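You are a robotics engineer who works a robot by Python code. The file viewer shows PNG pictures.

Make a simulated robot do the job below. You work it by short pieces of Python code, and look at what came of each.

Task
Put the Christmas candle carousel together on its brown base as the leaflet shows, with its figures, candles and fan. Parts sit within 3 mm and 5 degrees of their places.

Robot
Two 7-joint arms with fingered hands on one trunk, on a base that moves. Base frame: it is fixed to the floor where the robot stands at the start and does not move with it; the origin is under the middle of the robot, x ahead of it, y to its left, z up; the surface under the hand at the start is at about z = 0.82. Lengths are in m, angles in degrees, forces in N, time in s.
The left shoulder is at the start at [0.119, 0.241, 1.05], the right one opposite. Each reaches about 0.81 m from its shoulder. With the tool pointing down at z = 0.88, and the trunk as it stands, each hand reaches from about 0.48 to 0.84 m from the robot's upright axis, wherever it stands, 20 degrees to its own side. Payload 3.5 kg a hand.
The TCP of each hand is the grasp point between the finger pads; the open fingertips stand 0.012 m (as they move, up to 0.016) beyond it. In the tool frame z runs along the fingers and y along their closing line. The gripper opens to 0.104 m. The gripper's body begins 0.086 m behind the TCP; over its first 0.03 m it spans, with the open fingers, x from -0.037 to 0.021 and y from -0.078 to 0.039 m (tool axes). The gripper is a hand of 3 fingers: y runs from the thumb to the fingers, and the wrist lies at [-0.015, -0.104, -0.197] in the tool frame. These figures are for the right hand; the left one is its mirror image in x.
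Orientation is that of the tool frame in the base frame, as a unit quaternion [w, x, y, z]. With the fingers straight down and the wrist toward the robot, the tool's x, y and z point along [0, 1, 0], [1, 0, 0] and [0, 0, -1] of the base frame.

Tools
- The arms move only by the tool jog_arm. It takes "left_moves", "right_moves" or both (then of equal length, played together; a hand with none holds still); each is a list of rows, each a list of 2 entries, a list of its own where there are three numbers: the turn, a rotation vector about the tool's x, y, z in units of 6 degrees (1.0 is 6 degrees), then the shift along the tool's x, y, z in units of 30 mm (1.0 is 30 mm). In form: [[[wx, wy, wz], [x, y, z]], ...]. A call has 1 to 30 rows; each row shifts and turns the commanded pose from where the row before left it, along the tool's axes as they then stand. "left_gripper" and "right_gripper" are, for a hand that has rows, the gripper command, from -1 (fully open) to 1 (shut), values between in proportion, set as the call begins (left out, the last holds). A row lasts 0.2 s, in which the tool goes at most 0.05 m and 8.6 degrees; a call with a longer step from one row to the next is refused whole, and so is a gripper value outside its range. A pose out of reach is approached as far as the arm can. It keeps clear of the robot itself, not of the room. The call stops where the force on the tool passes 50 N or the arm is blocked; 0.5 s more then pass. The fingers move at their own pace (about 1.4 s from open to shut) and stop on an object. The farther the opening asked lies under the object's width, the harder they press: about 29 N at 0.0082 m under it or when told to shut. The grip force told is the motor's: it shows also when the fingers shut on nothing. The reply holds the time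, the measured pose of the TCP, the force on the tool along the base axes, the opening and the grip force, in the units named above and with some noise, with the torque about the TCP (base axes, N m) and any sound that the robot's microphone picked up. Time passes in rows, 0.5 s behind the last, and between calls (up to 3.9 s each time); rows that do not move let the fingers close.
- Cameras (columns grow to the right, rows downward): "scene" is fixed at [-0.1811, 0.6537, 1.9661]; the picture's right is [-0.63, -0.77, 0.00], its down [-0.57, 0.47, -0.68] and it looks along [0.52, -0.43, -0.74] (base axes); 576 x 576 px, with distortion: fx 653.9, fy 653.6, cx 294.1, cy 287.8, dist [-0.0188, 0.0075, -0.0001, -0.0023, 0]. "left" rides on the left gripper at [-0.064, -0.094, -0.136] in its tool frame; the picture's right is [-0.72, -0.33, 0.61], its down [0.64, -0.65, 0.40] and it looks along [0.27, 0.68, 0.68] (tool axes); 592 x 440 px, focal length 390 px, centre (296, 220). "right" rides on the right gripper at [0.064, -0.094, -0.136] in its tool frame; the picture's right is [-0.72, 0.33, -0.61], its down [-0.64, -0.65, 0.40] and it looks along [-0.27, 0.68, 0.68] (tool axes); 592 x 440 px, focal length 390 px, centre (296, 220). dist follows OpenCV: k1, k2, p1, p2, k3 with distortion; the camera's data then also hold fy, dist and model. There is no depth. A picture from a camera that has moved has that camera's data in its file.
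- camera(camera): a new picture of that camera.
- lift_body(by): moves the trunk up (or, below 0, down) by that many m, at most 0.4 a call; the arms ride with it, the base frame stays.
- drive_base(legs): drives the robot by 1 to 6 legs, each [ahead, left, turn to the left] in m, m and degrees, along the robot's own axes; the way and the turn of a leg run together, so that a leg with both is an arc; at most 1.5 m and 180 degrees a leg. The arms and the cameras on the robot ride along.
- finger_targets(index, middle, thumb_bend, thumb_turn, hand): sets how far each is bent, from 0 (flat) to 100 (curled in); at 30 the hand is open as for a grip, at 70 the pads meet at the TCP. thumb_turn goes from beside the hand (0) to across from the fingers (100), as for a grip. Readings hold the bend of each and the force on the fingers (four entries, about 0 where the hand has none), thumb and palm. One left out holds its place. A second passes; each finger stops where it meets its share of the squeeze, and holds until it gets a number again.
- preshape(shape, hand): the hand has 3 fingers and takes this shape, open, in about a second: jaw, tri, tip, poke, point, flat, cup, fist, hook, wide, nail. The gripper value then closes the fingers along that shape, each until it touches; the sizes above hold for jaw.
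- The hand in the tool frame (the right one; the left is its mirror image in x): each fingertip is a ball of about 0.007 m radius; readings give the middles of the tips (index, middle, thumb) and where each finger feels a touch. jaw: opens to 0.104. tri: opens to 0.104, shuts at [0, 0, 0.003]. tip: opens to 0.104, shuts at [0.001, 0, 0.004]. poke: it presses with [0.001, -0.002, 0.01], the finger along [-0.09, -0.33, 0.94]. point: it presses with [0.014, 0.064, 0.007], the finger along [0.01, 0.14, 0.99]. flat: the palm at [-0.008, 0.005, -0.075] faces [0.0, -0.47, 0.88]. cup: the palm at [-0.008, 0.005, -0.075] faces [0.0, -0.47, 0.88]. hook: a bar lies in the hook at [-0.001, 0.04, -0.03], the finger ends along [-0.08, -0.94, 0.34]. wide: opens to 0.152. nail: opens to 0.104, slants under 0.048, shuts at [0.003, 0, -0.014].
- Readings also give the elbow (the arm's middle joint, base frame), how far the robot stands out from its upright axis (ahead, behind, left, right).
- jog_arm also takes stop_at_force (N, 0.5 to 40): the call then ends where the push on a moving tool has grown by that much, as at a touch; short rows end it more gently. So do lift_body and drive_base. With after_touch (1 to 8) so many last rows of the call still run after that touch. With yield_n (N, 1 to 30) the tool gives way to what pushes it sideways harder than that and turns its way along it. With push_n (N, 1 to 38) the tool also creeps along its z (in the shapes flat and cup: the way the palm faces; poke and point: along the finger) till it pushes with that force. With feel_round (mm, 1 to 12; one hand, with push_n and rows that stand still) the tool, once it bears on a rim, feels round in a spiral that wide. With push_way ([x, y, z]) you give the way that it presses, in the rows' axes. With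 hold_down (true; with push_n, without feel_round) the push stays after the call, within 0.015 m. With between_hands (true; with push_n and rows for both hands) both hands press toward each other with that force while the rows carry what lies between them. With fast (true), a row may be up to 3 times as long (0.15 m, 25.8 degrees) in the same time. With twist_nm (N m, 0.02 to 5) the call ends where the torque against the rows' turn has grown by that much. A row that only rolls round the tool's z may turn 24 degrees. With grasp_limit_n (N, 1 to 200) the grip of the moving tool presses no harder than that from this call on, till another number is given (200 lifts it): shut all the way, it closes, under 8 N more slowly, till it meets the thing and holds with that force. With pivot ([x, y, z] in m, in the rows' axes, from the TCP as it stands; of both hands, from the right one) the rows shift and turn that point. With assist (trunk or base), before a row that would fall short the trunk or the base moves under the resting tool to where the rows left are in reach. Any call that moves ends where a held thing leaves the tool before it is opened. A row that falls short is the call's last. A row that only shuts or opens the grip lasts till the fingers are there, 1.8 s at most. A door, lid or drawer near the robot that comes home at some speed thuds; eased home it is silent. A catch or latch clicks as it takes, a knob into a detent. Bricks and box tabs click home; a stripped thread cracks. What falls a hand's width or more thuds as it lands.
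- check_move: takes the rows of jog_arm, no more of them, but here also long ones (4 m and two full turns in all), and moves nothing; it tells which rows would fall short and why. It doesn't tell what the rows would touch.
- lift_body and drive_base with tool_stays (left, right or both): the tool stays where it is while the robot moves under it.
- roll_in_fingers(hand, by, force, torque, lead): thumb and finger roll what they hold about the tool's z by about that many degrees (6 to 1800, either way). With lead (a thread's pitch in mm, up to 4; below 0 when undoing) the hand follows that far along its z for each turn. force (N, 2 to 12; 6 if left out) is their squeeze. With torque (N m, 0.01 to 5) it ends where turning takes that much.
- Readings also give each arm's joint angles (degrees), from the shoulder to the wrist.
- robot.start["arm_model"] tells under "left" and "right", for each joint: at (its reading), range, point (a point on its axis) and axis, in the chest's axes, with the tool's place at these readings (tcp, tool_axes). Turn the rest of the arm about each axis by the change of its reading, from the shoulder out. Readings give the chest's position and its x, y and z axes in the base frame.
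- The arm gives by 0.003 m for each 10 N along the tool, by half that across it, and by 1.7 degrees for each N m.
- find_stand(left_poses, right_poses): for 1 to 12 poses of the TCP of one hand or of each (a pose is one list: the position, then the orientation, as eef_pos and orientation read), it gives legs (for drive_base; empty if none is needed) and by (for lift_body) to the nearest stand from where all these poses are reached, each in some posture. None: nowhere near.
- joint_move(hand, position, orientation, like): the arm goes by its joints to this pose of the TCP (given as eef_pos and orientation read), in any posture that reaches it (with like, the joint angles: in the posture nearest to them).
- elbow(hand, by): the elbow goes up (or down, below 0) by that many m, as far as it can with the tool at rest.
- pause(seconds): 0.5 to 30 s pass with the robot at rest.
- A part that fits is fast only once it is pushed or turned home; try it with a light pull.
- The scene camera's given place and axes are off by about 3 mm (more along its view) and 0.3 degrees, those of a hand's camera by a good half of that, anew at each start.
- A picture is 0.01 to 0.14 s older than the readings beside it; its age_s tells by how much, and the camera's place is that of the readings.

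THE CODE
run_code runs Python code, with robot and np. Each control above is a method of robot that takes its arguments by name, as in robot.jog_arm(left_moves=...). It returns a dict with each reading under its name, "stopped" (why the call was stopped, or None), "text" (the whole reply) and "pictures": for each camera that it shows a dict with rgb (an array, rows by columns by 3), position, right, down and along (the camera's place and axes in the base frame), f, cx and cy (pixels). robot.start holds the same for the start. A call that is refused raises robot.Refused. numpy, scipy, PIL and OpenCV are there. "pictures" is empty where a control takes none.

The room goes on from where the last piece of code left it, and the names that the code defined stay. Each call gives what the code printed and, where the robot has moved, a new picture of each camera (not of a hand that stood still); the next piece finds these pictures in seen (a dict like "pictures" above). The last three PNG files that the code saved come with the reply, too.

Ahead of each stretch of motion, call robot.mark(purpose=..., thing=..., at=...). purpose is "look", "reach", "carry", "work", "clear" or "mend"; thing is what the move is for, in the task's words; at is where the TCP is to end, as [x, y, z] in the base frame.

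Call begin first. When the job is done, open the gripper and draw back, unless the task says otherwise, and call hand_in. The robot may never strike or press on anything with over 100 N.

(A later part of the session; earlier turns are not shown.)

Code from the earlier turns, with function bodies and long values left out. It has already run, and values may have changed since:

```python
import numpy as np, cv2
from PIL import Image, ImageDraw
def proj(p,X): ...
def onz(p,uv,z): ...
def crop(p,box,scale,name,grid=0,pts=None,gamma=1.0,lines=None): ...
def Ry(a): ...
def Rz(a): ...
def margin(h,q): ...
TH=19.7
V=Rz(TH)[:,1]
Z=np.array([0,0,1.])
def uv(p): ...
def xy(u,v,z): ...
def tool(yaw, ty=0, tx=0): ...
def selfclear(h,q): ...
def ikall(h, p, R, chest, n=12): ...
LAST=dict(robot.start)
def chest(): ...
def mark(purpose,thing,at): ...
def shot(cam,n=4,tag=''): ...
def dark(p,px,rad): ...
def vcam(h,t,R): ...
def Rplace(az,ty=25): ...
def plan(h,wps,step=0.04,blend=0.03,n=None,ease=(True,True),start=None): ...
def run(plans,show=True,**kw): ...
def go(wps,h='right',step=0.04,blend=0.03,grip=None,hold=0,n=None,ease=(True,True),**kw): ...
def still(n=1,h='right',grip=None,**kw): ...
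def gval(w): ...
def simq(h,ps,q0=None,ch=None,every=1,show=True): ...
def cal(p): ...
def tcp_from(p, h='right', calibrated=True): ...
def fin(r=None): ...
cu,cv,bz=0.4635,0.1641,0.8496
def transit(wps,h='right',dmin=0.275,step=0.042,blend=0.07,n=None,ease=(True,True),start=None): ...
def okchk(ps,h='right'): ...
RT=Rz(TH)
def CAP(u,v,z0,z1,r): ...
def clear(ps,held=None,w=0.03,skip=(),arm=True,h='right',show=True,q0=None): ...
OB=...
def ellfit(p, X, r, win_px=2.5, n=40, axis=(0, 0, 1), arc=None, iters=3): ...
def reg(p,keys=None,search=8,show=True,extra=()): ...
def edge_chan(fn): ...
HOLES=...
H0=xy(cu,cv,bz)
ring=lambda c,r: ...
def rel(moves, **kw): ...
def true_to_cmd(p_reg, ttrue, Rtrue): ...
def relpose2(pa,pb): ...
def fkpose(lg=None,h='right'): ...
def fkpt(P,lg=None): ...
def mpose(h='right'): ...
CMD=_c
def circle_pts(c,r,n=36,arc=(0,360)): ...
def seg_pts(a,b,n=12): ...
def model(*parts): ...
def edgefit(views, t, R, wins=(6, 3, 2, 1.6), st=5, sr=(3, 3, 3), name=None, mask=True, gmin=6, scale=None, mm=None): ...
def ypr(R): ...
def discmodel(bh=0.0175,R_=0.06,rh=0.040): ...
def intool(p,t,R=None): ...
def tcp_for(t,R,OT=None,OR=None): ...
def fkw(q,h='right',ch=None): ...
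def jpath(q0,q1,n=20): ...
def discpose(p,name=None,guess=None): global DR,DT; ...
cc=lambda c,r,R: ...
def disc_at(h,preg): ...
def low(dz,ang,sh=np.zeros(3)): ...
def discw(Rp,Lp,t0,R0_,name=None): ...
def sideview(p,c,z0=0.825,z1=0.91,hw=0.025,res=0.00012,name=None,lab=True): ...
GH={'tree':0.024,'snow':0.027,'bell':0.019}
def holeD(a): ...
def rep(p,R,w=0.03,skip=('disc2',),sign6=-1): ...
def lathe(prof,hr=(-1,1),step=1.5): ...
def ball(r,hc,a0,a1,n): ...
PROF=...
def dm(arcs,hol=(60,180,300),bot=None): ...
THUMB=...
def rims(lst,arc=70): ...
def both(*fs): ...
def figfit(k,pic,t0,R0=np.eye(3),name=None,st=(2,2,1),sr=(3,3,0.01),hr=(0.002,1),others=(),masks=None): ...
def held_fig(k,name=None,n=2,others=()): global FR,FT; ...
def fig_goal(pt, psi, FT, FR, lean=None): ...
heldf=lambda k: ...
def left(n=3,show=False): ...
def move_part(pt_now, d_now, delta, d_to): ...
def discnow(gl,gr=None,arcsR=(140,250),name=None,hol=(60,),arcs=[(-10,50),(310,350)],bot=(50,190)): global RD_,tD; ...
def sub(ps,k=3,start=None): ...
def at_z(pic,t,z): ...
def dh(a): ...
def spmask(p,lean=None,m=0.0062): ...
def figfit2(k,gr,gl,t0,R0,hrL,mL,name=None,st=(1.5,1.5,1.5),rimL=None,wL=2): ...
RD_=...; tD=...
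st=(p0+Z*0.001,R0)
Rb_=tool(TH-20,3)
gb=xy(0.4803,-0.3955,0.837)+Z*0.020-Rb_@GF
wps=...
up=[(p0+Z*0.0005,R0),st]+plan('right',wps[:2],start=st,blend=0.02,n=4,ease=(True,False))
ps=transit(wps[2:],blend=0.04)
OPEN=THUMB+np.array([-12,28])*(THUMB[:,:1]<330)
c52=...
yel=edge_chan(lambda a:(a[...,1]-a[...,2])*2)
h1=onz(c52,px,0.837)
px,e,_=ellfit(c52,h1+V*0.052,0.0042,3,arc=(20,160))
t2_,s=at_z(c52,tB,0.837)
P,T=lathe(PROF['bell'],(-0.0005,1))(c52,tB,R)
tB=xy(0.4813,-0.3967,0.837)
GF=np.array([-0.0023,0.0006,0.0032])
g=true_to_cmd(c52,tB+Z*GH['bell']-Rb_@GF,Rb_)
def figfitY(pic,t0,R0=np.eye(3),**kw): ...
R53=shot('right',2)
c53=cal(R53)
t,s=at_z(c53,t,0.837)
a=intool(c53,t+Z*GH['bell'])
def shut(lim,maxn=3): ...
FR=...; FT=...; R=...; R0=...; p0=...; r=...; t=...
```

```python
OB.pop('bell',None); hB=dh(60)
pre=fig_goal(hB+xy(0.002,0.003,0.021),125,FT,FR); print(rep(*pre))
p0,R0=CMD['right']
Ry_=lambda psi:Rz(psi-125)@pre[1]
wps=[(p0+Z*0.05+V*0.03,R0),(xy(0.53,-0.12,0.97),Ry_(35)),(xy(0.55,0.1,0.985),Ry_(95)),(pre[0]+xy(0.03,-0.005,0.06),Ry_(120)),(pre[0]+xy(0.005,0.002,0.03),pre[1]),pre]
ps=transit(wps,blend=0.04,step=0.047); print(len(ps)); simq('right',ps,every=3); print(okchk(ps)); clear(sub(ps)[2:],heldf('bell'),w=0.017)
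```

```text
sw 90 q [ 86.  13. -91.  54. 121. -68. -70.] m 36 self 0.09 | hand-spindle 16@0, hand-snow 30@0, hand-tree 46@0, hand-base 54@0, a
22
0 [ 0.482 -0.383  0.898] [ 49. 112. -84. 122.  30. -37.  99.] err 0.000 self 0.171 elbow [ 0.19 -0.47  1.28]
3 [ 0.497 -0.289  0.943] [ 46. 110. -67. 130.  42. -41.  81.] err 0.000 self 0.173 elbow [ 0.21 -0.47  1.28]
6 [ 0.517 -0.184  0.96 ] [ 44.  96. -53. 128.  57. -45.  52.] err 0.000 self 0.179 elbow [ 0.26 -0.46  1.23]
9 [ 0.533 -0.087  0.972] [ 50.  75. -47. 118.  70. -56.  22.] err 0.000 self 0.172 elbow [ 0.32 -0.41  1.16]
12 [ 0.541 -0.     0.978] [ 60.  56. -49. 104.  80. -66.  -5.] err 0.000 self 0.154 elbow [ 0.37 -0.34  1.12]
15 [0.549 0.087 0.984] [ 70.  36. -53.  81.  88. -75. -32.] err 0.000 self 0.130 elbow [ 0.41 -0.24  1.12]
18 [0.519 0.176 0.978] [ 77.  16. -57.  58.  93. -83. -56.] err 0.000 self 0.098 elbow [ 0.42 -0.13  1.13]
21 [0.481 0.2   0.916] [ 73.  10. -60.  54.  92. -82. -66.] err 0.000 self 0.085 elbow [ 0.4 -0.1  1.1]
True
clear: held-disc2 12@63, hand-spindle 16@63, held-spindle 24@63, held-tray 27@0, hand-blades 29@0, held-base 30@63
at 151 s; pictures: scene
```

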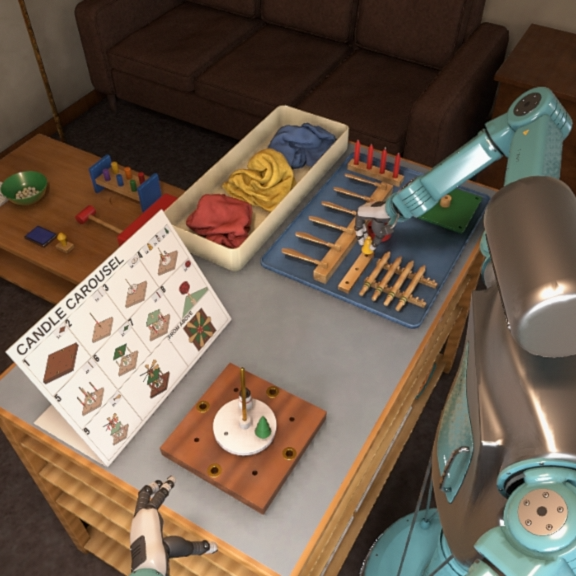

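```python
r=run({'right':ps+[ps[-1]]}); fin()
R55=shot('right',3); gl=left(); g55=reg(R55,['bNL','bcN','bNR','bcL'],search=5); tt,Rt=tcp_from(g55)
crop(gl,(370,150,510,300),7,'l48.png',pts=proj(gl,hB)); crop(g55,(0,100,400,440),3,'r48.png',pts=proj(g55,hB))
t,R,info=edgefit([(yel(g55),lathe(PROF['bell'],(-0.0005,1)),[THUMB]),(yel(gl),lathe(PROF['bell'],(-0.009,0.010),1))],tt+Rt@FT,Rt@FR,wins=(4,2.5,1.6),st=1.5,sr=(4,4,0.01),name='ff.png',scale=600,gmin=8); print(uv(t),ypr(R),info)
```

```text
t=155.7 stopped=None
  right uv [0.4784 0.2002 0.9158] F [-0.1, -0.7, -0.3] M [-0.02, 0.01, -0.02] w 0.013 gf 5.9 q [73.4, 9.9, -61.9, 53.1, 93.5, -81.2, -66.0]
  >> right joints allow a turn about the tool's z of: [190.0, -20.0]
   right n 23 meas-cmd mm [-2.1 -0.1  0.2] deg [-0.11  0.19 -0.1 ]
  tips [[0.0068, 0.012, 0.0037], [-0.011, 0.012, 0.0036], [0.0006, -0.0173, 0.0036]] ff [4.2, 1.9, 0.1, 0.0, 5.9, 0.1] bend [67.0, 66.0, 63.0, 100.0] touch [[0.0043, 0.0077, 0.0049], [-0.0087, 0.0083, 0.0034], [-0.0005, -0.0116, 0.0036]]
  ['bNL', 'bcN']  pnp right 2 [-0.78  0.11 -0.04 -0.03 -0.1   0.02] res [0.1 0.1]
[0.4813 0.1984 0.8902] tilt(u,v) 2.90 0.14 yaw 125.16 {'med': 0.15, 'n': [93, 47], 'sd': array([0.05, 0.07, 0.08, 0.24, 0.12, 0.01])}
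at 156 s; pictures: scene, right, l48.png, r48.png, ff.png
```

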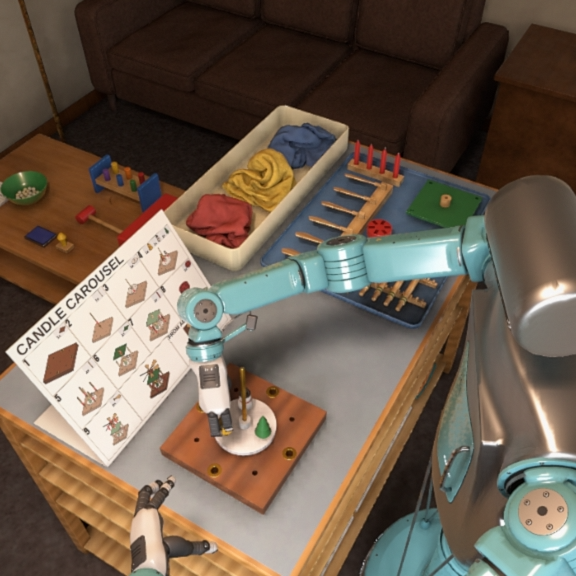

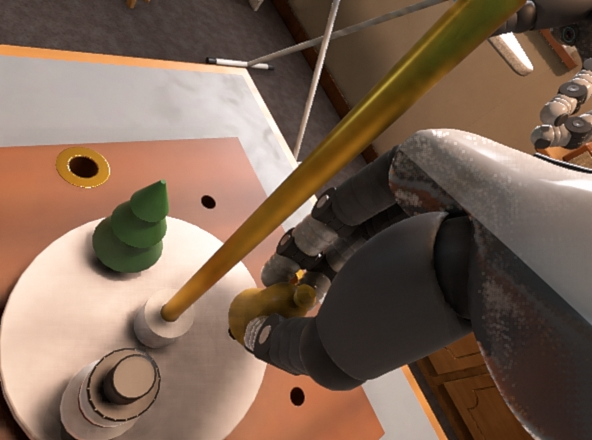

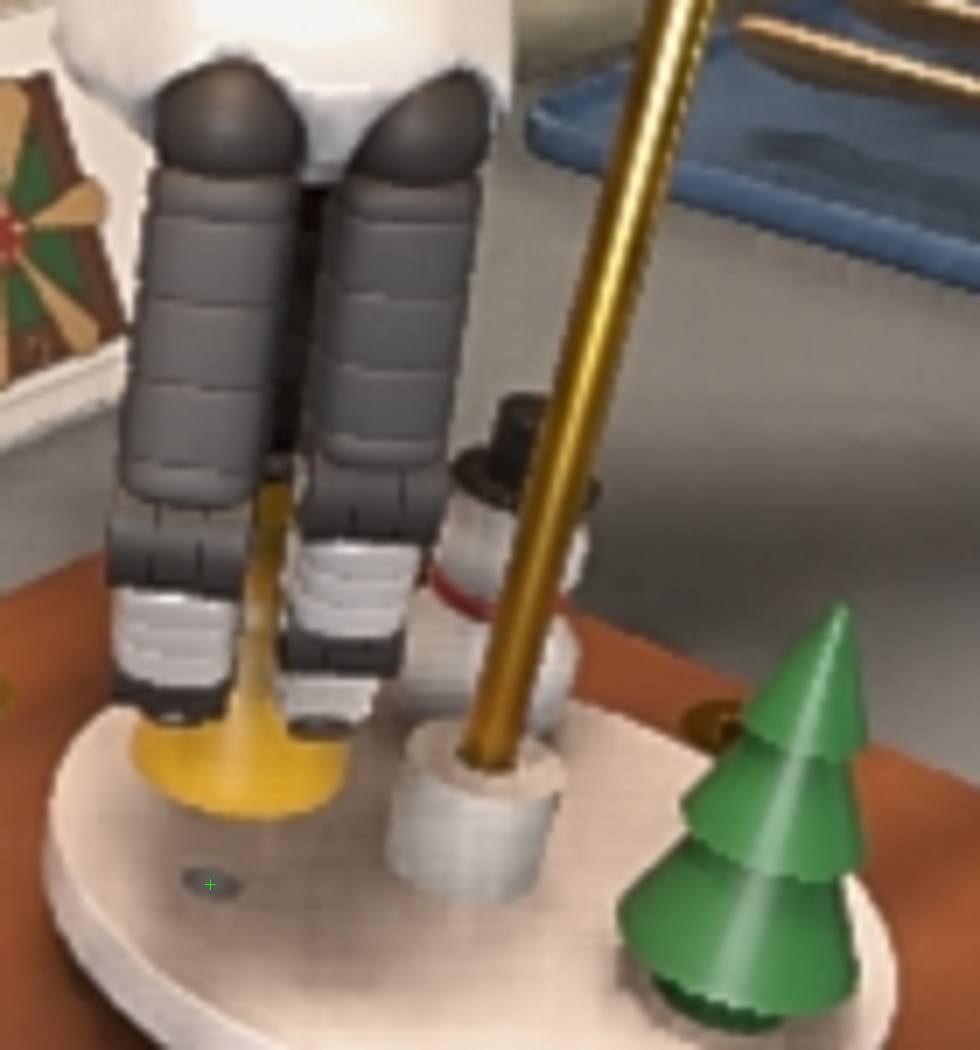

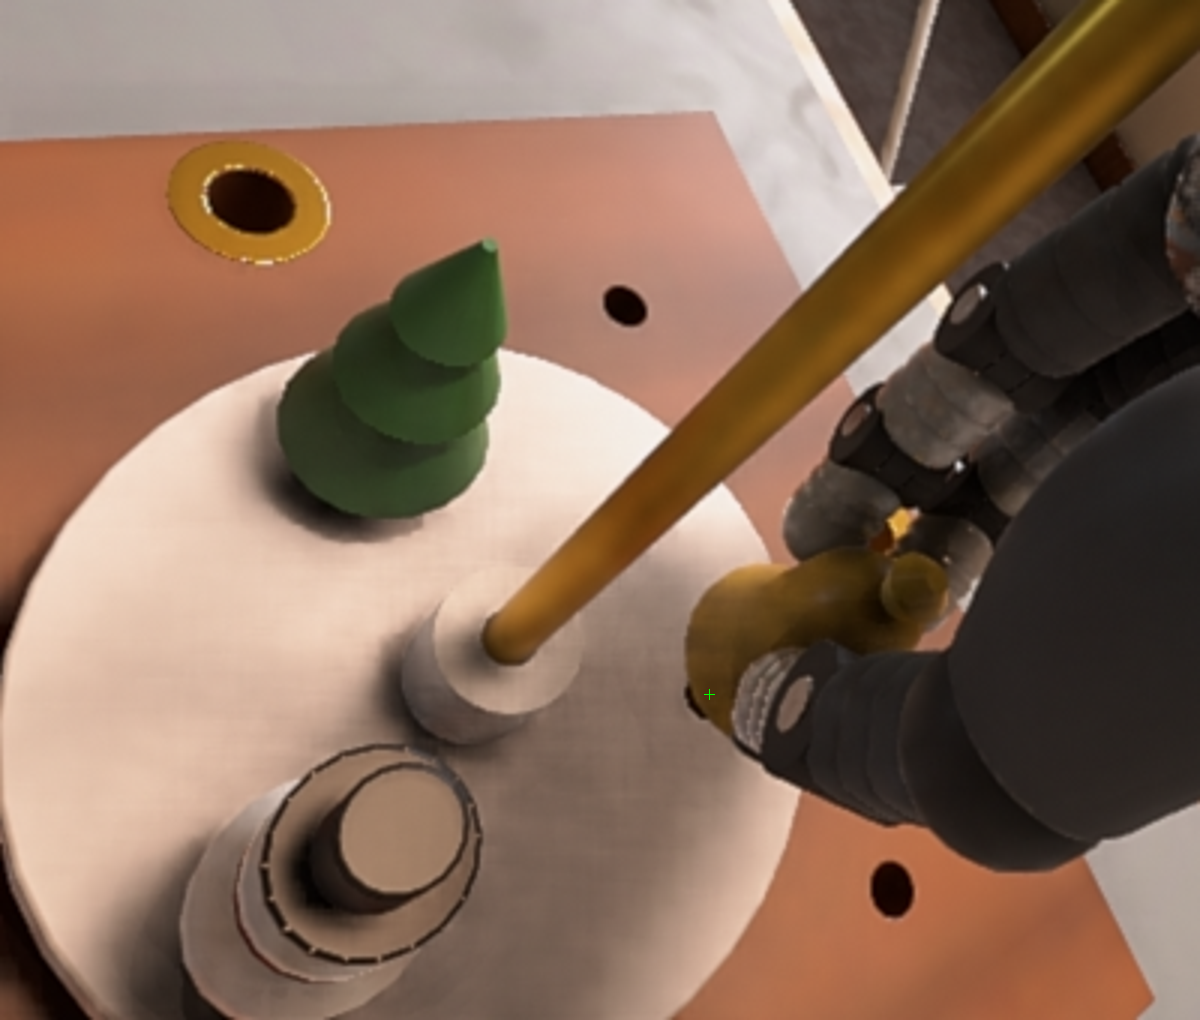

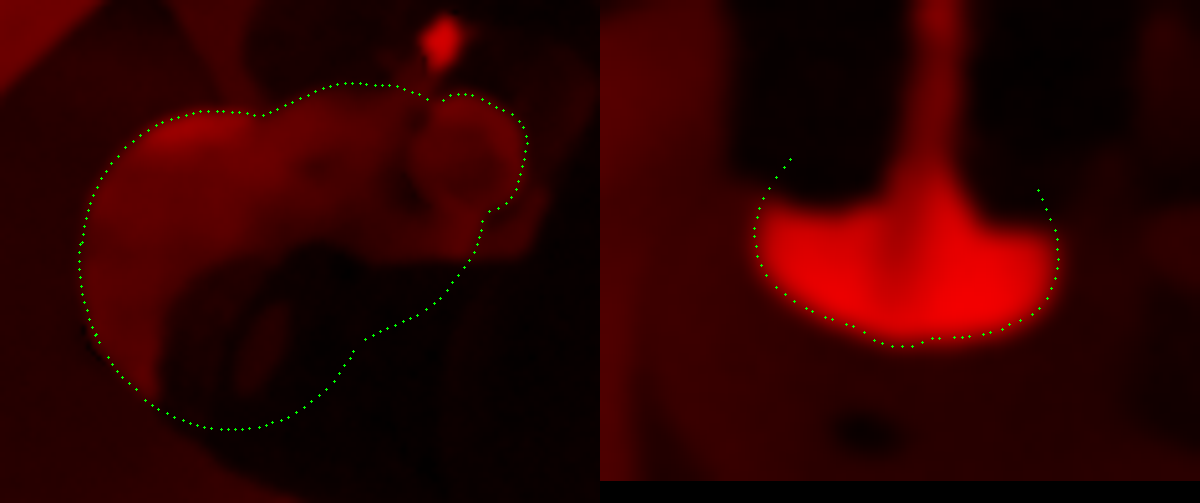

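```python
FT,FR=intool(g55,t,R); print((FT+FR[:,2]*GH['bell'])*1000,np.degrees(FR[:2,2]))
def disc3(gl,gr,name=None,hol=(60,)):
    global tD,RD_
    tD,RD_,info=edgefit([(gl,dm([(5,40),(200,215)],hol,(50,190))),(gr,model(circle_pts((0,0,0),0.06,20,(110,160)),circle_pts((0,0,0),0.06,40,(205,275)),circle_pts((0,0,0),0.06,30,(-20,40))),[THUMB])],tD,RD_,wins=(5,3,2,1.6),st=(0.7,0.7,0.2),sr=(2,2,2),name=name); print('disc',(uv(tD-H0)*1000).round(2),ypr(RD_),info['med'])
disc3(gl,g55,'dd.png'); hB=dh(60); px,e,_=ellfit(gl,hB,0.0041,1.8); print(uv(onz(gl,px,hB[2])-hB)*1000,e)
tip=t-R[:,2]*0.008; print('peg tip - hole',uv(tip-hB)*1000)
g=move_part(tip,R[:,2],hB+Z*0.0022-tip,Z+np.radians(1)*xy(0.3,0.5,0))
ps=plan('right',[(g[0]+Z*0.004,g[1]),g],blend=0.003,n=4)
r=run({'right':ps+[ps[-1]]*2}); fin()
R56=shot('right',3); gl=left(); g56=reg(R56,['bNL','bcN','bFL'],search=5); tt,Rt=tcp_from(g56)
t,R,info=edgefit([(yel(g56),lathe(PROF['bell'],(-0.0005,1)),[THUMB]),(yel(gl),lathe(PROF['bell'],(-0.0005,0.008),1))],tt+Rt@FT,Rt@FR,wins=(4,2.5,1.6),st=1.0,sr=(4,4,0.01),name='ff.png',scale=600,gmin=8); print(uv(t),ypr(R),info)
print('peg tip - hole',uv(t-R[:,2]*0.008-hB)*1000,' by in-hand pose',uv(tt+Rt@(FT-FR[:,2]*0.008)-hB)*1000)
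sideview(gl,hB,0.858,0.895,res=0.00006,name='sv.png')
```

```text
[-3.6755 -0.6122  5.0392] [ 1.6672 -0.745 ]
disc [-0.43 -0.86 17.59] tilt(u,v) -1.04 -1.39 yaw 1.36 0.1
[-0.039  -0.2264  0.    ] 0.08960793460117925
peg tip - hole [-1.301   0.0724 13.8645]
t=156.9 stopped=None
  right uv [0.4802 0.1995 0.9039] F [1.0, 0.0, -0.7] M [-0.02, 0.01, 0.02] w 0.0131 gf 6.0 q [72.4, 10.3, -62.8, 54.7, 91.5, -79.4, -66.1]
  >> right joints allow a turn about the tool's z of: [190.0, -20.0]
   right n 6 meas-cmd mm [-0.2 -0.6  0. ] deg [-0.01  0.45  0.25]
  tips [[0.0068, 0.012, 0.0037], [-0.011, 0.012, 0.0036], [0.0006, -0.0173, 0.0036]] ff [4.3, 1.9, 0.0, 0.0, 5.8, 0.0] bend [67.0, 66.0, 63.0, 100.0] touch [[0.0043, 0.0074, 0.0039], [-0.0092, 0.0083, 0.0042], [-0.0013, -0.0106, 0.0035]]
  ['bNL', 'bcN', 'bFL']  pnp right 3 [-1.36 -0.62  0.23  0.05 -0.16  0.05] res [0.1 0.3 0.1]
[0.4823 0.1988 0.8784] tilt(u,v) 0.72 0.77 yaw 125.83 {'med': 0.17, 'n': [96, 40], 'sd': array([0.05, 0.07, 0.08, 0.23, 0.13, 0.01])}
peg tip - hole [0.0226 0.377  2.0024]  by in-hand pose [0.068  0.4546 1.8452]
at 157 s; pictures: scene, right, dd.png, ff.png, sv.png
```

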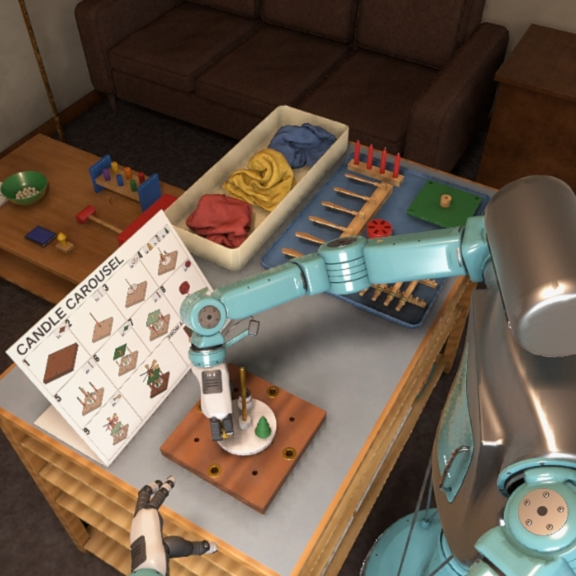

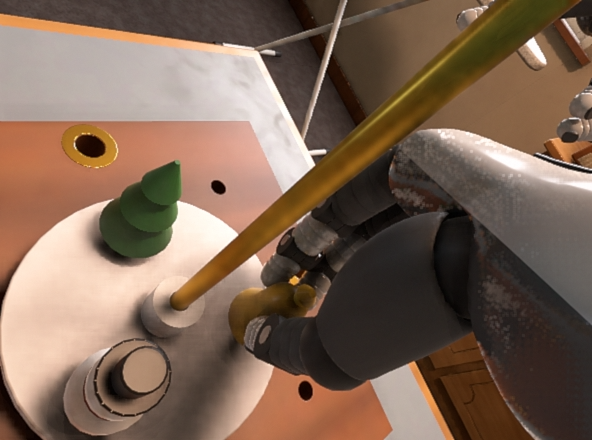

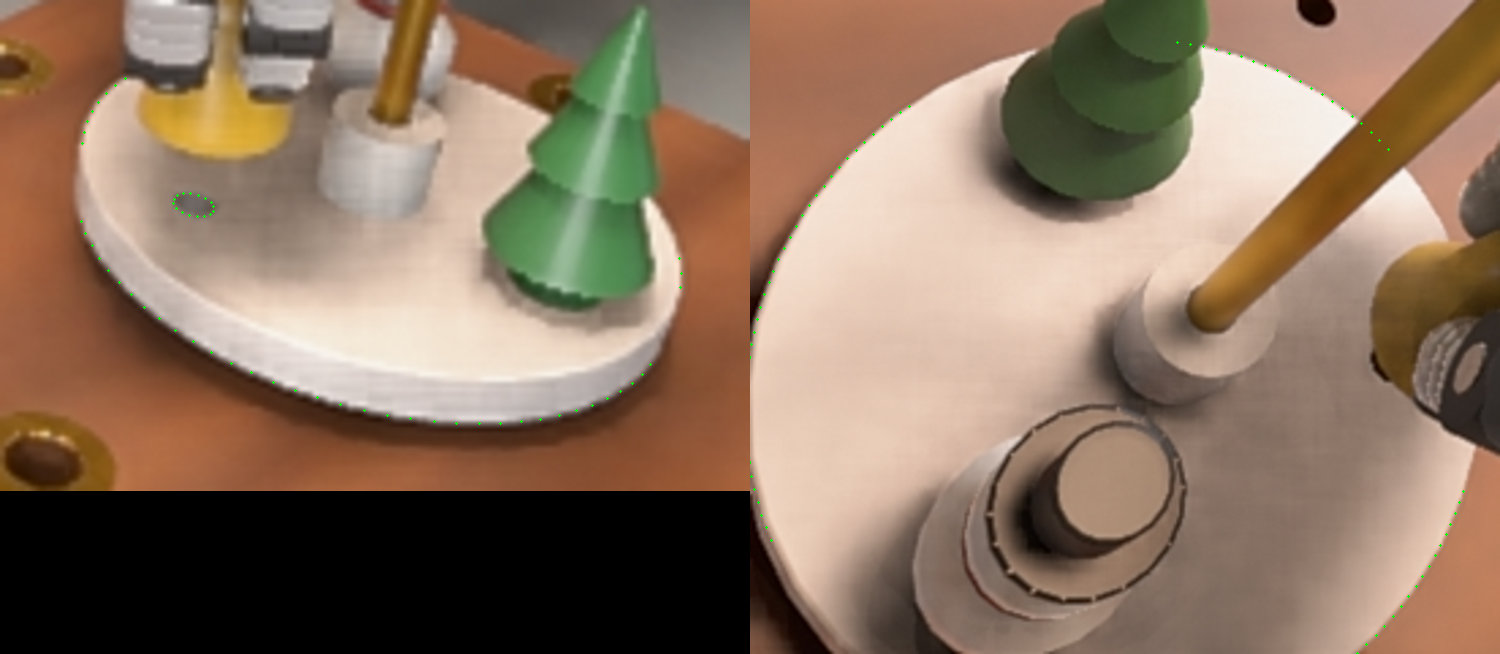

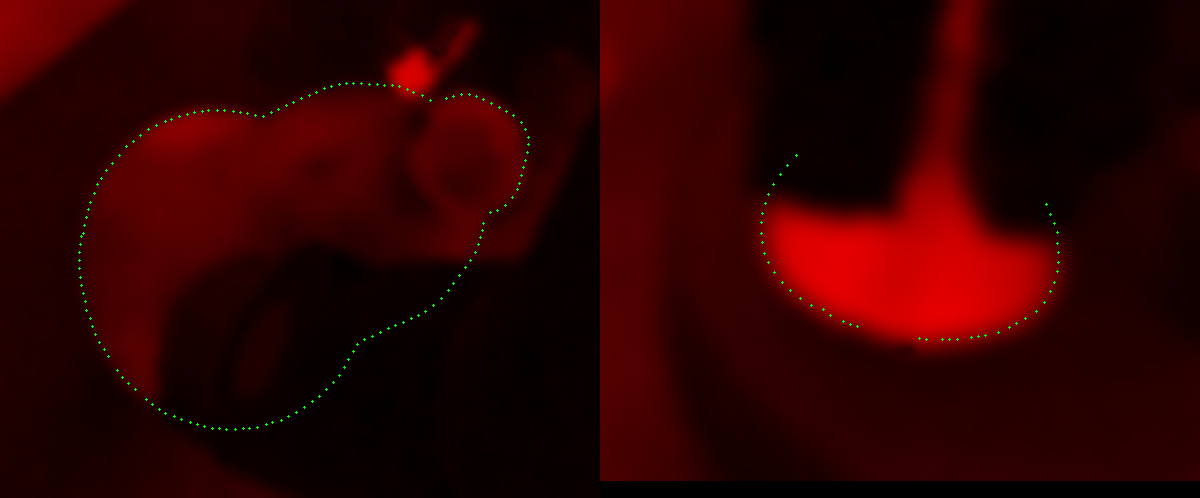

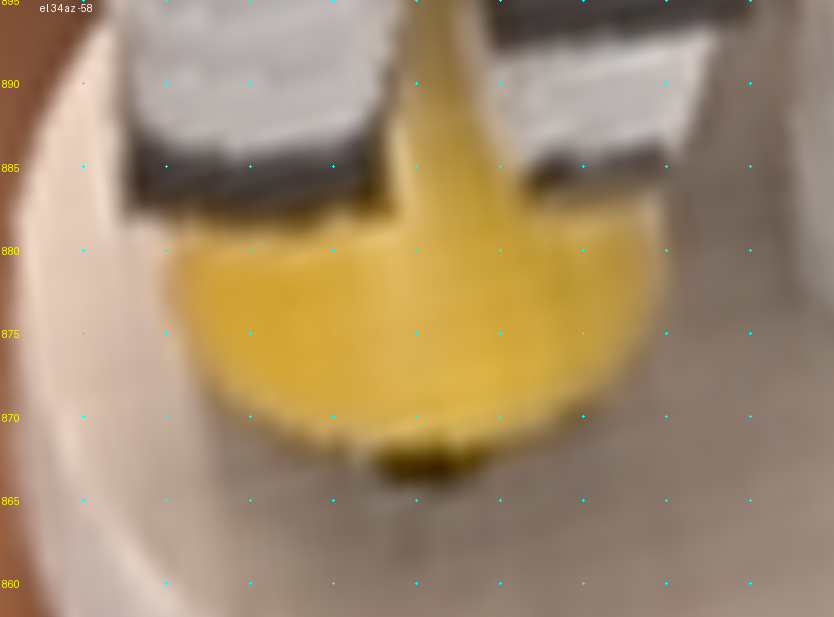

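```python
r=rel([(-0.2*k,-0.35*k,-z) for z,k in ((0.8,1),(1.6,1),(2.4,1),(3.4,1),(4.6,1),(6,0.8),(7.4,0.5),(8.8,0),(10,-0.5),(11,-1),(11.8,-1),(12.6,-1))],stop_at_force=2.5); fin()
R57=shot('right',3); gl=left(); g57=reg(R57,['bNL','bcN','bFL'],search=5); tt,Rt=tcp_from(g57)
disc3(gl,g57,'dd.png',hol=())
t,R,info=edgefit([(yel(g57),lathe(PROF['bell'],(-0.0005,1)),[THUMB]),(yel(gl),lathe(PROF['bell'],(-0.0005,0.008),1))],tt+Rt@FT,Rt@FR,wins=(4,2.5,1.6),st=1.0,sr=(4,4,0.01),name='ff.png',scale=600,gmin=8); print(uv(t),ypr(R),info)
print('foot in disc',RD_.T@(t-dh(60))*1000)
```

```text
t=159.7 stopped=None
  right uv [0.4798 0.201  0.8918] F [0.4, 0.2, 1.4] M [0.0, 0.02, 0.02] w 0.0107 gf 5.9 q [71.5, 9.6, -62.9, 53.0, 91.1, -78.7, -67.6]
  >> right joints allow a turn about the tool's z of: [190.0, -20.0]
   right n 12 meas-cmd mm [-0.8 -0.1  0.5] deg [-0.01  0.41  0.19]
  tips [[0.007, 0.0126, 0.0044], [-0.011, 0.012, 0.0036], [-0.0001, -0.0158, 0.0036]] ff [4.9, 2.6, 0.1, 0.0, 6.5, 0.1] bend [65.0, 66.0, 64.0, 100.0] touch [[0.0037, 0.0084, 0.0053], [-0.0092, 0.0079, 0.0036], [-0.0015, -0.0109, 0.0032]]
  ['bNL', 'bcN', 'bFL']  pnp right 3 [-1.08 -0.23 -0.2   0.01 -0.16 -0.01] res [0.2 0.2 0. ]
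disc [-0.02  0.62 18.07] tilt(u,v) 0.35 2.98 yaw 0.42 0.12
[0.4823 0.1995 0.8664] tilt(u,v) -0.66 1.17 yaw 125.78 {'med': 0.15, 'n': [71, 40], 'sd': array([0.06, 0.09, 0.08, 0.24, 0.13, 0.01])}
foot in disc [-0.8769  0.0144  0.6558]
at 160 s; pictures: scene, right, dd.png, ff.png
```

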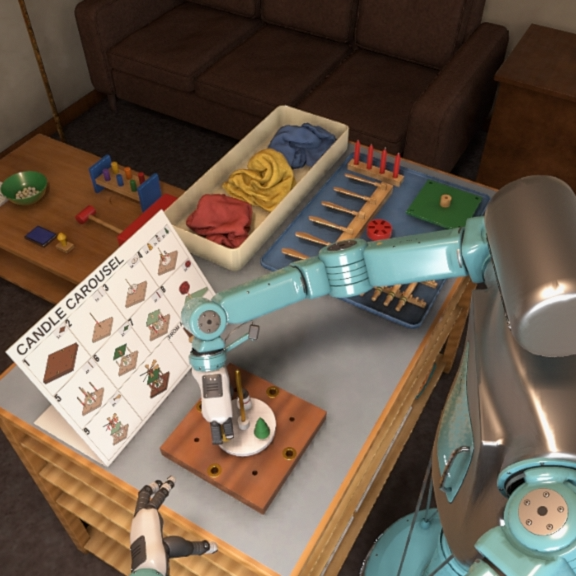

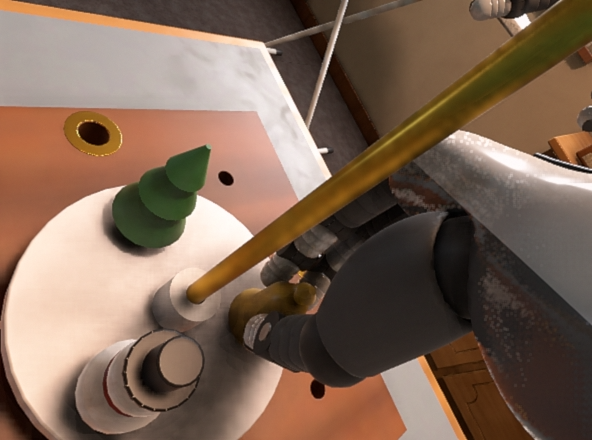

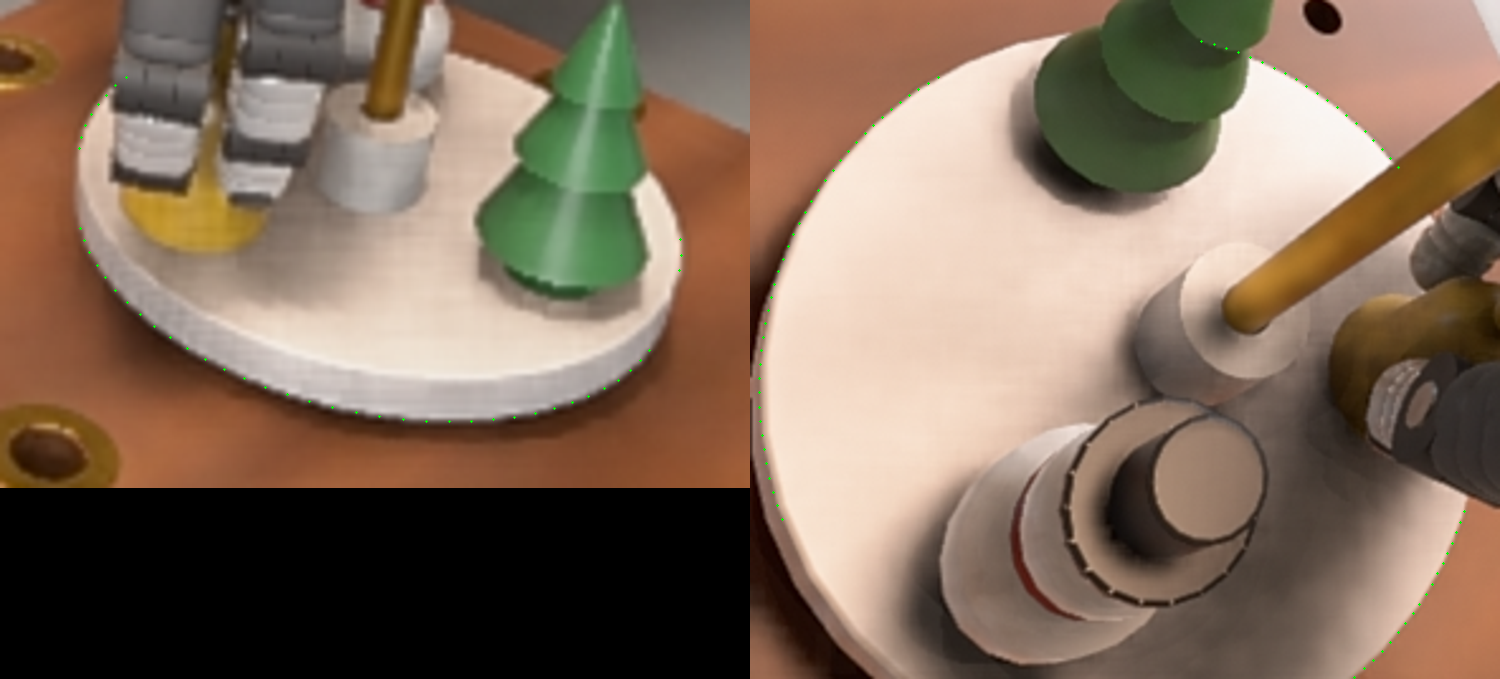

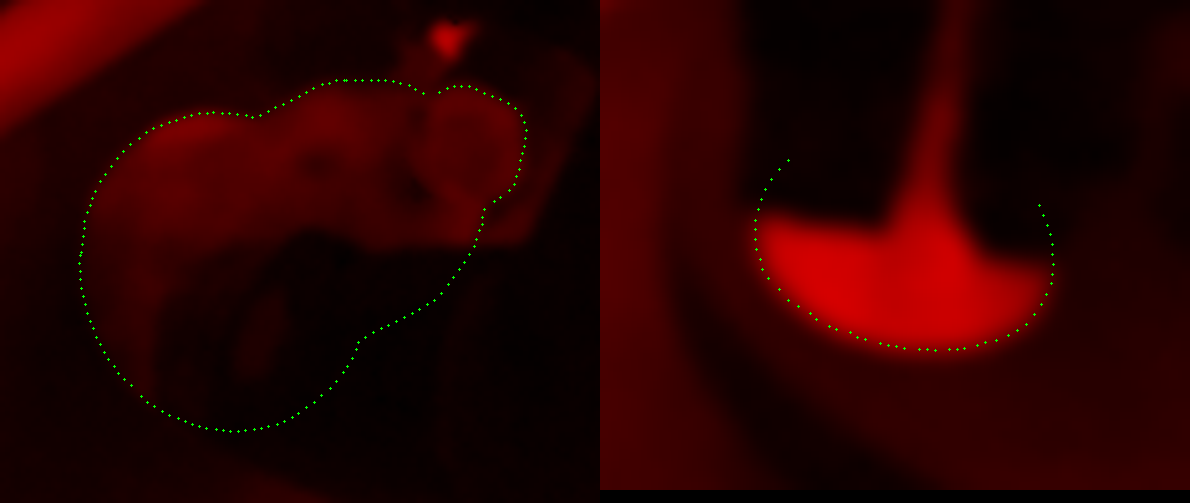

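```python
OB['bell']=CAP(*uv(dh(60))[:2],0.868,0.914,0.011); OB['snow']=CAP(*uv(dh(-60))[:2],0.868,0.926,0.012); OB['tree']=CAP(*uv(dh(180))[:2],0.868,0.931,0.009)
OB['treeb']=CAP(*uv(dh(180))[:2],0.875,0.897,0.016); OB['snowb']=CAP(*uv(dh(-60))[:2],0.882,0.897,0.015)
OB['disc2']=('b',xy(cu,cv,0.8626),RT,np.array([0.056,0.056,0.005]))
print(uv(Rplace(0,0).T).round(2))
GP=np.array([0,-0.001,0.002])
def rep2(p,R,w=0.03,skip=()):
    sols=[(sw,q) for sw,q in ikall('right',p,R,chest(),12) if q[1]<90]
    if not sols: return 'none'
    sw,q=max(sols,key=lambda s:min(margin('right',s[1]).min(),25)+min(selfclear('right',s[1])*300,30)-0.02*abs(s[0]-60)-3*(s[1][5]>0))
    import io,contextlib; b=io.StringIO()
    with contextlib.redirect_stdout(b): clear([(p,R)],w=w,skip=skip,q0=q)
    return 'sw %.0f q %s m %.0f self %.2f | %s'%(sw,q.round(0),margin('right',q).min(),selfclear('right',q),b.getvalue()[7:85].strip())
for k,azs in dict(bFL=(-70,-60,-50,-40,-30,90,100,110),bFR=(-20,0,20,40,60),bNL=(-40,-20,0,20,40),bNR=(-20,0,20,40)).items():
    for az in azs:
        R=Rplace(az,0); p=HOLES[k][0]+Z*0.080-R@GP; print(k,az,rep2(p,R,0.022))
```

```text
[[-0. -0. -1.]
 [-0.  1.  0.]
 [ 1.  0. -0.]]
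bFL -70 none
bFL -60 none
bFL -50 none
bFL -40 sw 75 q [ 61. -20. -95.  39. -28. -92.  20.] m 3 self 0.01 | hand-base -10@0, hand-bell 17@0, hand-table 18@0, hand-disc2 29@0, hand-lfing
bFL -30 sw 75 q [ 60.  -9. -95.  59. -32. -91.  17.] m 14 self 0.04 | hand-base -10@0, hand-bell 12@0, hand-table 18@0, hand-disc2 22@0, hand-treeb
bFL 90 none
bFL 100 none
bFL 110 none
bFR -20 sw 75 q [ 53.  25. -93. 102. -44. -89.  11.] m 26 self 0.10 | hand-tree -12@0, hand-base -10@0, hand-spindle -8@0, hand-snow 1@0, hand-treeb
bFR 0 sw 60 q [ 31.  36. -67. 110. -56. -50.   4.] m 34 self 0.11 | hand-snow -16@0, hand-spindle 10@0, hand-snowb 12@0, hand-table 18@0, hand-tre
bFR 20 sw 60 q [ 22.  42. -50. 109. -69. -16.  17.] m 35 self 0.12 | hand-snow -10@0, hand-snowb 14@0, hand-table 18@0, hand-spindle 33@0, hand-dis
bFR 40 sw 90 q [  50.   54.  -82.   99. -132.  -25.   99.] m 32 self 0.15 | hand-snow 2@0, hand-table 18@0, hand-snowb 20@0, hand-disc2 42@0, hand-spindle
bFR 60 sw 60 q [ 32.  41. -40.  81. -36.  52. -11.] m 63 self 0.13 | hand-snow 16@0, hand-table 18@0, hand-snowb 30@0, hand-disc2 46@0, hand-base 5
bNL -40 sw 60 q [  49.  -22.  -94.   56.  -41. -110.   11.] m 1 self -0.01 | hand-table 25@0, hand-tree 46@0, hand-disc2 53@0, hand-treeb 55@0, hand-base 5
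bNL -20 sw 60 q [  47.   -6.  -96.   83.  -48. -100.    5.] m 15 self 0.03 | hand-table 24@0, hand-tree 40@0, hand-treeb 50@0, hand-disc2 54@0, hand-base 5
bNL 0 sw 75 q [  56.    7. -106.  100.  -44.  -89.   10.] m 26 self 0.07 | hand-table 18@0, hand-tree 36@0, hand-treeb 48@0, hand-disc2 54@0, hand-base 5
bNL 20 sw 75 q [  53.   22. -101.  109.  -53.  -61.   11.] m 35 self 0.09 | hand-table 18@0, hand-base 28@0, hand-tree 33@0, hand-treeb 45@0, hand-disc2 5
bNL 40 sw 60 q [ 35.  32. -73. 108. -63. -16.  10.] m 36 self 0.11 | hand-base -10@0, hand-table 18@0, hand-tree 19@0, hand-treeb 35@0, hand-disc2
bNR -20 sw 45 q [ 30.  18. -86. 112. -66. -94.  -5.] m 21 self 0.03 | hand-table 24@0, hand-tree 27@0, hand-treeb 35@0, hand-disc2 48@0, hand-base 5
bNR 0 sw 60 q [ 36.  33. -93. 122. -63. -78.   2.] m 22 self 0.03 | hand-table 18@0, hand-tree 37@0, hand-treeb 45@0, hand-disc2 49@0, hand-base 5
bNR 20 sw 60 q [ 18.  45. -69. 126. -70. -38.   7.] m 18 self 0.07 | hand-table 18@0, hand-tree 41@0, hand-treeb 48@0, hand-disc2 50@0, hand-base 5
bNR 40 sw 75 q [  20.   54.  -63.  121. -110.  -15.   57.] m 23 self 0.14 | hand-table 18@0, hand-tree 47@0, hand-disc2 52@0, hand-treeb 52@0, hand-base 5
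at 160 s; pictures: none, as the robot has not moved
```

```python
PU=[0.342,0.3738,0.405,0.436]
for u in (PU[0],PU[3]):
    for psi,txs in ((0,(-35,-20,0)),(180,(-50,-35,-20,0))):
        for tx in txs:
            R=tool(TH+psi+0.9,0,tx); p=xy(u,-0.37,0.844)-R@GP
            sols=[(sw,q) for sw,q in ikall('right',p,R,chest(),12)]
            sols.sort(key=lambda s:-min(margin('right',s[1]).min(),selfclear('right',s[1])*300))
            print(u,psi,tx,[(int(sw),q.round(0).astype(int).tolist(),int(margin('right',q).min())) for sw,q in sols[:2]])
def Rup(az,ty=0): return Rplace(az,0)@Rz(180)@Ry(ty)
print(uv(Rup(0).T).round(2))
for k,azs in dict(bFL=(-30,0,60,80,100,120,140,160),bFR=(20,40,60,80,100,120),bNL=(0,20,40,60,80),bNR=(20,40,60,80,100)).items():
    for az in azs:
        R=Rup(az); p=HOLES[k][0]+Z*0.078-R@GP; print(k,az,rep2(p,R,0.022))
```

```text
0.342 0 -35 [(75, [-55, 0, 43, 121, 128, -16, -93], 10), (75, [-55, 0, 43, 121, -52, 16, 87], 10)]
0.342 0 -20 [(60, [-49, -1, 52, 129, 66, -34, -31], 15), (60, [-49, -1, 52, 129, -114, 34, 149], 15)]
0.342 0 0 [(45, [-38, 7, 57, 132, 49, -68, -12], 11), (60, [-49, 15, 52, 132, 49, -57, -1], 11)]
0.342 180 -50 []
0.342 180 -35 [(135, [84, 64, -135, 66, -52, 108, 9], 6), (135, [84, 64, -135, 66, 128, -108, -171], 0)]
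0.342 180 -20 [(120, [89, 79, -126, 85, -64, 99, 19], 15), (120, [89, 79, -126, 85, 116, -99, -161], 11)]
0.342 180 0 [(135, [-23, 107, -23, 106, -63, 68, 22], 38), (120, [8, 97, -43, 106, -73, 79, 26], 35)]
0.436 0 -35 [(60, [-44, 13, 41, 117, 73, -10, -36], 21), (60, [-44, 13, 41, 117, -107, 10, 144], 21)]
0.436 0 -20 [(60, [-44, 21, 43, 122, 42, -31, 2], 21), (45, [-35, 12, 49, 122, 49, -41, -14], 21)]
0.436 0 0 [(30, [-20, 17, 52, 121, 40, -76, -9], 22), (45, [-30, 26, 48, 121, 43, -67, 1], 22)]
0.436 180 -50 []
0.436 180 -35 []
0.436 180 -20 [(135, [89, 58, -137, 52, -51, 104, 2], 9), (120, [79, 62, -115, 52, -63, 110, 6], 4)]
0.436 180 0 [(105, [67, 81, -89, 82, -77, 96, 21], 19), (105, [67, 81, -89, 82, 103, -96, -159], 12)]
[[ 0.  0.  1.]
 [ 0. -1.  0.]
 [ 1.  0. -0.]]
bFL -30 none
bFL 0 none
bFL 60 sw 105 q [  73.   11. -120.   83.  -26.  -87. -146.] m 26 self 0.09 | hand-snow -34@0, hand-tree -19@0, hand-spindle -15@0, hand-treeb -11@0, hand-s
bFL 80 sw 105 q [  72.   23. -116.   85.  -46.  -63. -140.] m 31 self 0.11 | hand-snow -29@0, hand-snowb -9@0, hand-disc2 -3@0, hand-spindle 2@0, hand-bell
bFL 100 sw 75 q [  51.   29.  -77.   76. -102.  -21. -113.] m 52 self 0.11 | hand-snow -4@0, hand-snowb 7@0, hand-base 11@0, hand-disc2 11@0, hand-bell 12@
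bFL 120 sw 105 q [  70.   23. -107.   54. -132.  -43.  -61.] m 32 self 0.11 | hand-base 11@0, hand-disc2 20@0, hand-bell 22@0, arm-base 25@0, hand-snow 32@0
bFL 140 none
bFL 160 none
bFR 20 sw 30 q [ 26.   5. -56.  84. 109.  94.  -1.] m 21 self 0.04 | hand-snow -2@0, hand-base 11@0, hand-disc2 15@0, hand-snowb 22@0, hand-treeb 2
bFR 40 sw 60 q [ 37.  26. -77.  98. 126.  90.   8.] m 25 self 0.09 | hand-snow 10@0, hand-base 11@0, arm-base 22@0, hand-snowb 28@0, hand-disc2 33@
bFR 60 sw 105 q [  69.   35. -119.  104.  -41.  -88. -146.] m 26 self 0.13 | hand-snow 19@0, hand-base 29@0, hand-snowb 35@0, hand-table 39@0, arm-table 41
bFR 80 sw 90 q [  49.   49.  -89.  101.  -67.  -48. -143.] m 29 self 0.14 | hand-snow 21@0, hand-snowb 37@0, hand-table 39@0, arm-table 41@0, hand-disc2 5
bFR 100 sw 45 q [ 16.  32. -25.  89. 137. -20. -15.] m 27 self 0.10 | hand-snow 25@0, hand-table 39@0, hand-snowb 40@0, arm-table 41@0, hand-disc2 4
bFR 120 sw 45 q [ 30.  30. -27.  68. 135. -50. -12.] m 29 self 0.10 | hand-snow 31@0, hand-table 39@0, arm-table 41@0, hand-snowb 44@0, hand-disc2 4
bNL 0 none
bNL 20 sw 30 q [ 32. -21. -75.  56. 112. 112.   7.] m 2 self -0.02 | hand-tree 27@0, hand-treeb 31@0, hand-disc2 41@0, hand-table 42@0, hand-base 5
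bNL 40 sw 30 q [ 26.  -4. -75.  82. 107.  95.  -1.] m 19 self 0.01 | hand-tree 14@0, hand-treeb 21@0, hand-disc2 38@0, hand-table 40@0, hand-base 4
bNL 60 sw 60 q [ 42.  12. -94.  97. 125.  90.   7.] m 25 self 0.06 | hand-tree -2@0, hand-treeb 11@0, hand-disc2 34@0, hand-table 39@0, hand-base 4
bNL 80 sw 75 q [  50.   24. -100.  103.  125.   70.   15.] m 39 self 0.10 | hand-tree -17@0, hand-treeb 5@0, hand-spindle 21@0, hand-base 25@0, hand-disc2
bNR 20 sw 15 q [ 12.   2. -64.  94.  94. 104.  -5.] m 11 self -0.01 | hand-tree 41@0, hand-table 42@0, hand-disc2 48@0, hand-treeb 50@0, hand-base 5
bNR 40 sw 30 q [ 15.  19. -72. 109. 103.  93.  -3.] m 22 self 0.01 | hand-table 40@0, hand-tree 46@0, hand-disc2 46@0, hand-base 50@0, hand-treeb 5
bNR 60 sw 60 q [ 30.  36. -89. 117. 113.  86.   8.] m 27 self 0.04 | hand-table 39@0, hand-disc2 44@0, arm-table 50@0, hand-tree 52@0, hand-base 53
bNR 80 sw 60 q [ 12.  45. -62. 119. 104.  45.  14.] m 25 self 0.09 | hand-table 39@0, arm-table 41@0, hand-disc2 42@0, hand-tree 51@0, hand-treeb 5
bNR 100 sw 60 q [   4.   44.  -41.  113. -121.  -12. -118.] m 31 self 0.13 | hand-table 39@0, arm-table 41@0, hand-disc2 41@0, hand-tree 45@0, hand-treeb 4
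at 160 s; pictures: none, as the robot has not moved
```

```python
for u in PU:
    for tx in (10,20,30):
        R=tool(TH+180.9,0,tx); p=xy(u,-0.36,0.844)-R@GP
        sols=[(sw,q) for sw,q in ikall('right',p,R,chest(),12)]
        sols.sort(key=lambda s:-min(margin('right',s[1]).min(),selfclear('right',s[1])*300))
        print(u,tx,[(int(sw),q.round(0).astype(int).tolist(),int(margin('right',q).min())) for sw,q in sols[:3]])
for az in (110,115,120,125,130):
    R=Rup(az); p=HOLES['bFL'][0]+Z*0.075-R@GP; print(az,rep2(p,R,0.022))
R=Rup(118); p=HOLES['bFL'][0]+Z*0.10-R@GP; vc=vcam('right',p,R)
im=crop(R55,(0,0,592,440),2,None); d=ImageDraw.Draw(im)
for k,(X_,r_) in HOLES.items():
    a,b=proj(vc,X_)[0]*2; d.ellipse([a-8,b-8,a+8,b+8],outline=(0,255,255)); d.text((a+10,b),k,fill=(0,255,255))
L=proj(vc,np.array([HOLES['bFL'][0]+Z*z for z in (0.003,0.165)]))*2; d.line([tuple(x) for x in L],fill=(255,0,0),width=3); im.save('vv.png')
print({k:proj(vc,X_)[0].round() for k,(X_,r_) in HOLES.items()})
```

```text
0.342 10 [(120, [33, 101, -69, 116, -81, 69, 32], 28), (135, [-6, 109, -40, 116, -72, 57, 29], 28), (105, [95, 102, -121, 116, 91, -82, -146], 25)]
0.342 20 [(105, [91, 109, -119, 124, 83, -74, -144], 20), (105, [91, 109, -119, 124, -97, 74, 36], 20), (120, [50, 106, -87, 124, 88, -61, -142], 20)]
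0.342 30 [(90, [113, 124, -132, 130, 68, -80, -146], 13), (90, [113, 124, -132, 130, -112, 80, 34], 13), (105, [92, 116, -121, 130, 72, -67, -141], 13)]
0.3738 10 [(120, [10, 99, -45, 109, -77, 71, 30], 34), (135, [-18, 109, -27, 109, -67, 59, 25], 34), (105, [98, 98, -123, 109, -86, 83, 32], 24)]
0.3738 20 [(105, [91, 104, -117, 118, 86, -75, -145], 26), (105, [91, 104, -117, 118, -94, 75, 35], 26), (120, [36, 103, -72, 118, 93, -61, -145], 26)]
0.3738 30 [(105, [91, 111, -119, 125, 76, -67, -141], 19), (105, [91, 111, -119, 125, -104, 67, 39], 19), (120, [52, 107, -89, 125, 80, -53, -138], 19)]
0.405 10 [(120, [-17, 99, -16, 102, -74, 72, 27], 41), (135, [-29, 110, -15, 102, -63, 61, 22], 36), (90, [-27, 77, 14, 102, -92, 96, 30], 18)]
0.405 20 [(120, [18, 101, -52, 111, -83, 62, 32], 32), (135, [-13, 110, -32, 111, -73, 50, 29], 32), (105, [91, 99, -115, 111, -91, 75, 33], 31)]
0.405 30 [(105, [90, 105, -116, 119, 79, -67, -143], 24), (105, [90, 105, -116, 119, -101, 67, 37], 24), (120, [40, 104, -76, 119, 85, -53, -140], 24)]
0.436 10 [(105, [59, 87, -81, 95, -81, 85, 27], 29), (135, [-40, 111, -3, 95, -59, 64, 19], 26), (120, [-42, 101, 9, 95, -71, 74, 24], 24)]
0.436 20 [(120, [-6, 100, -26, 105, -79, 64, 29], 39), (135, [-23, 111, -20, 105, -68, 52, 25], 36), (105, [93, 94, -116, 105, -88, 76, 31], 31)]
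0.436 30 [(105, [90, 100, -114, 113, -97, 67, 36], 30), (120, [23, 101, -58, 113, -90, 54, 37], 30), (135, [-9, 110, -35, 113, -82, 41, 35], 30)]
110 sw 90 q [  62.   28.  -92.   66. -124.  -29.  -80.] m 40 self 0.11 | hand-base 8@0, hand-disc2 13@0, hand-snow 14@0, hand-bell 15@0, hand-snowb 17@
115 sw 105 q [  70.   25. -108.   60. -120.  -39.  -73.] m 39 self 0.11 | hand-base 8@0, hand-disc2 14@0, hand-bell 19@0, arm-base 23@0, hand-snow 23@0,
120 sw 105 q [  70.   23. -107.   53. -132.  -43.  -61.] m 32 self 0.11 | hand-base 8@0, hand-disc2 18@0, hand-bell 21@0, arm-base 23@0, hand-snow 31@0,
125 sw 120 q [  74.   17. -122.   43. -126.  -54.  -55.] m 25 self 0.10 | hand-base 8@0, arm-base 22@0, hand-bell 22@0, hand-disc2 24@0, hand-table 36@0
130 sw 120 q [  72.   11. -121.   28. -135.  -62.  -44.] m 26 self 0.08 | hand-base 8@0, arm-base 20@0, hand-bell 23@0, hand-disc2 31@0, hand-table 36@0
{'bC': array([459., 696.]), 'bFL': array([418., 415.]), 'bFR': array([860., 683.]), 'bNL': array([264., 703.]), 'bNR': array([ 657., 2061.]), 'bcF': array([577., 404.]), 'bcL': array([316., 499.]), 'bcN': array([ 264., 1168.]), 'bcR': array([1503., 2149.])}
at 160 s; pictures: vv.png
```

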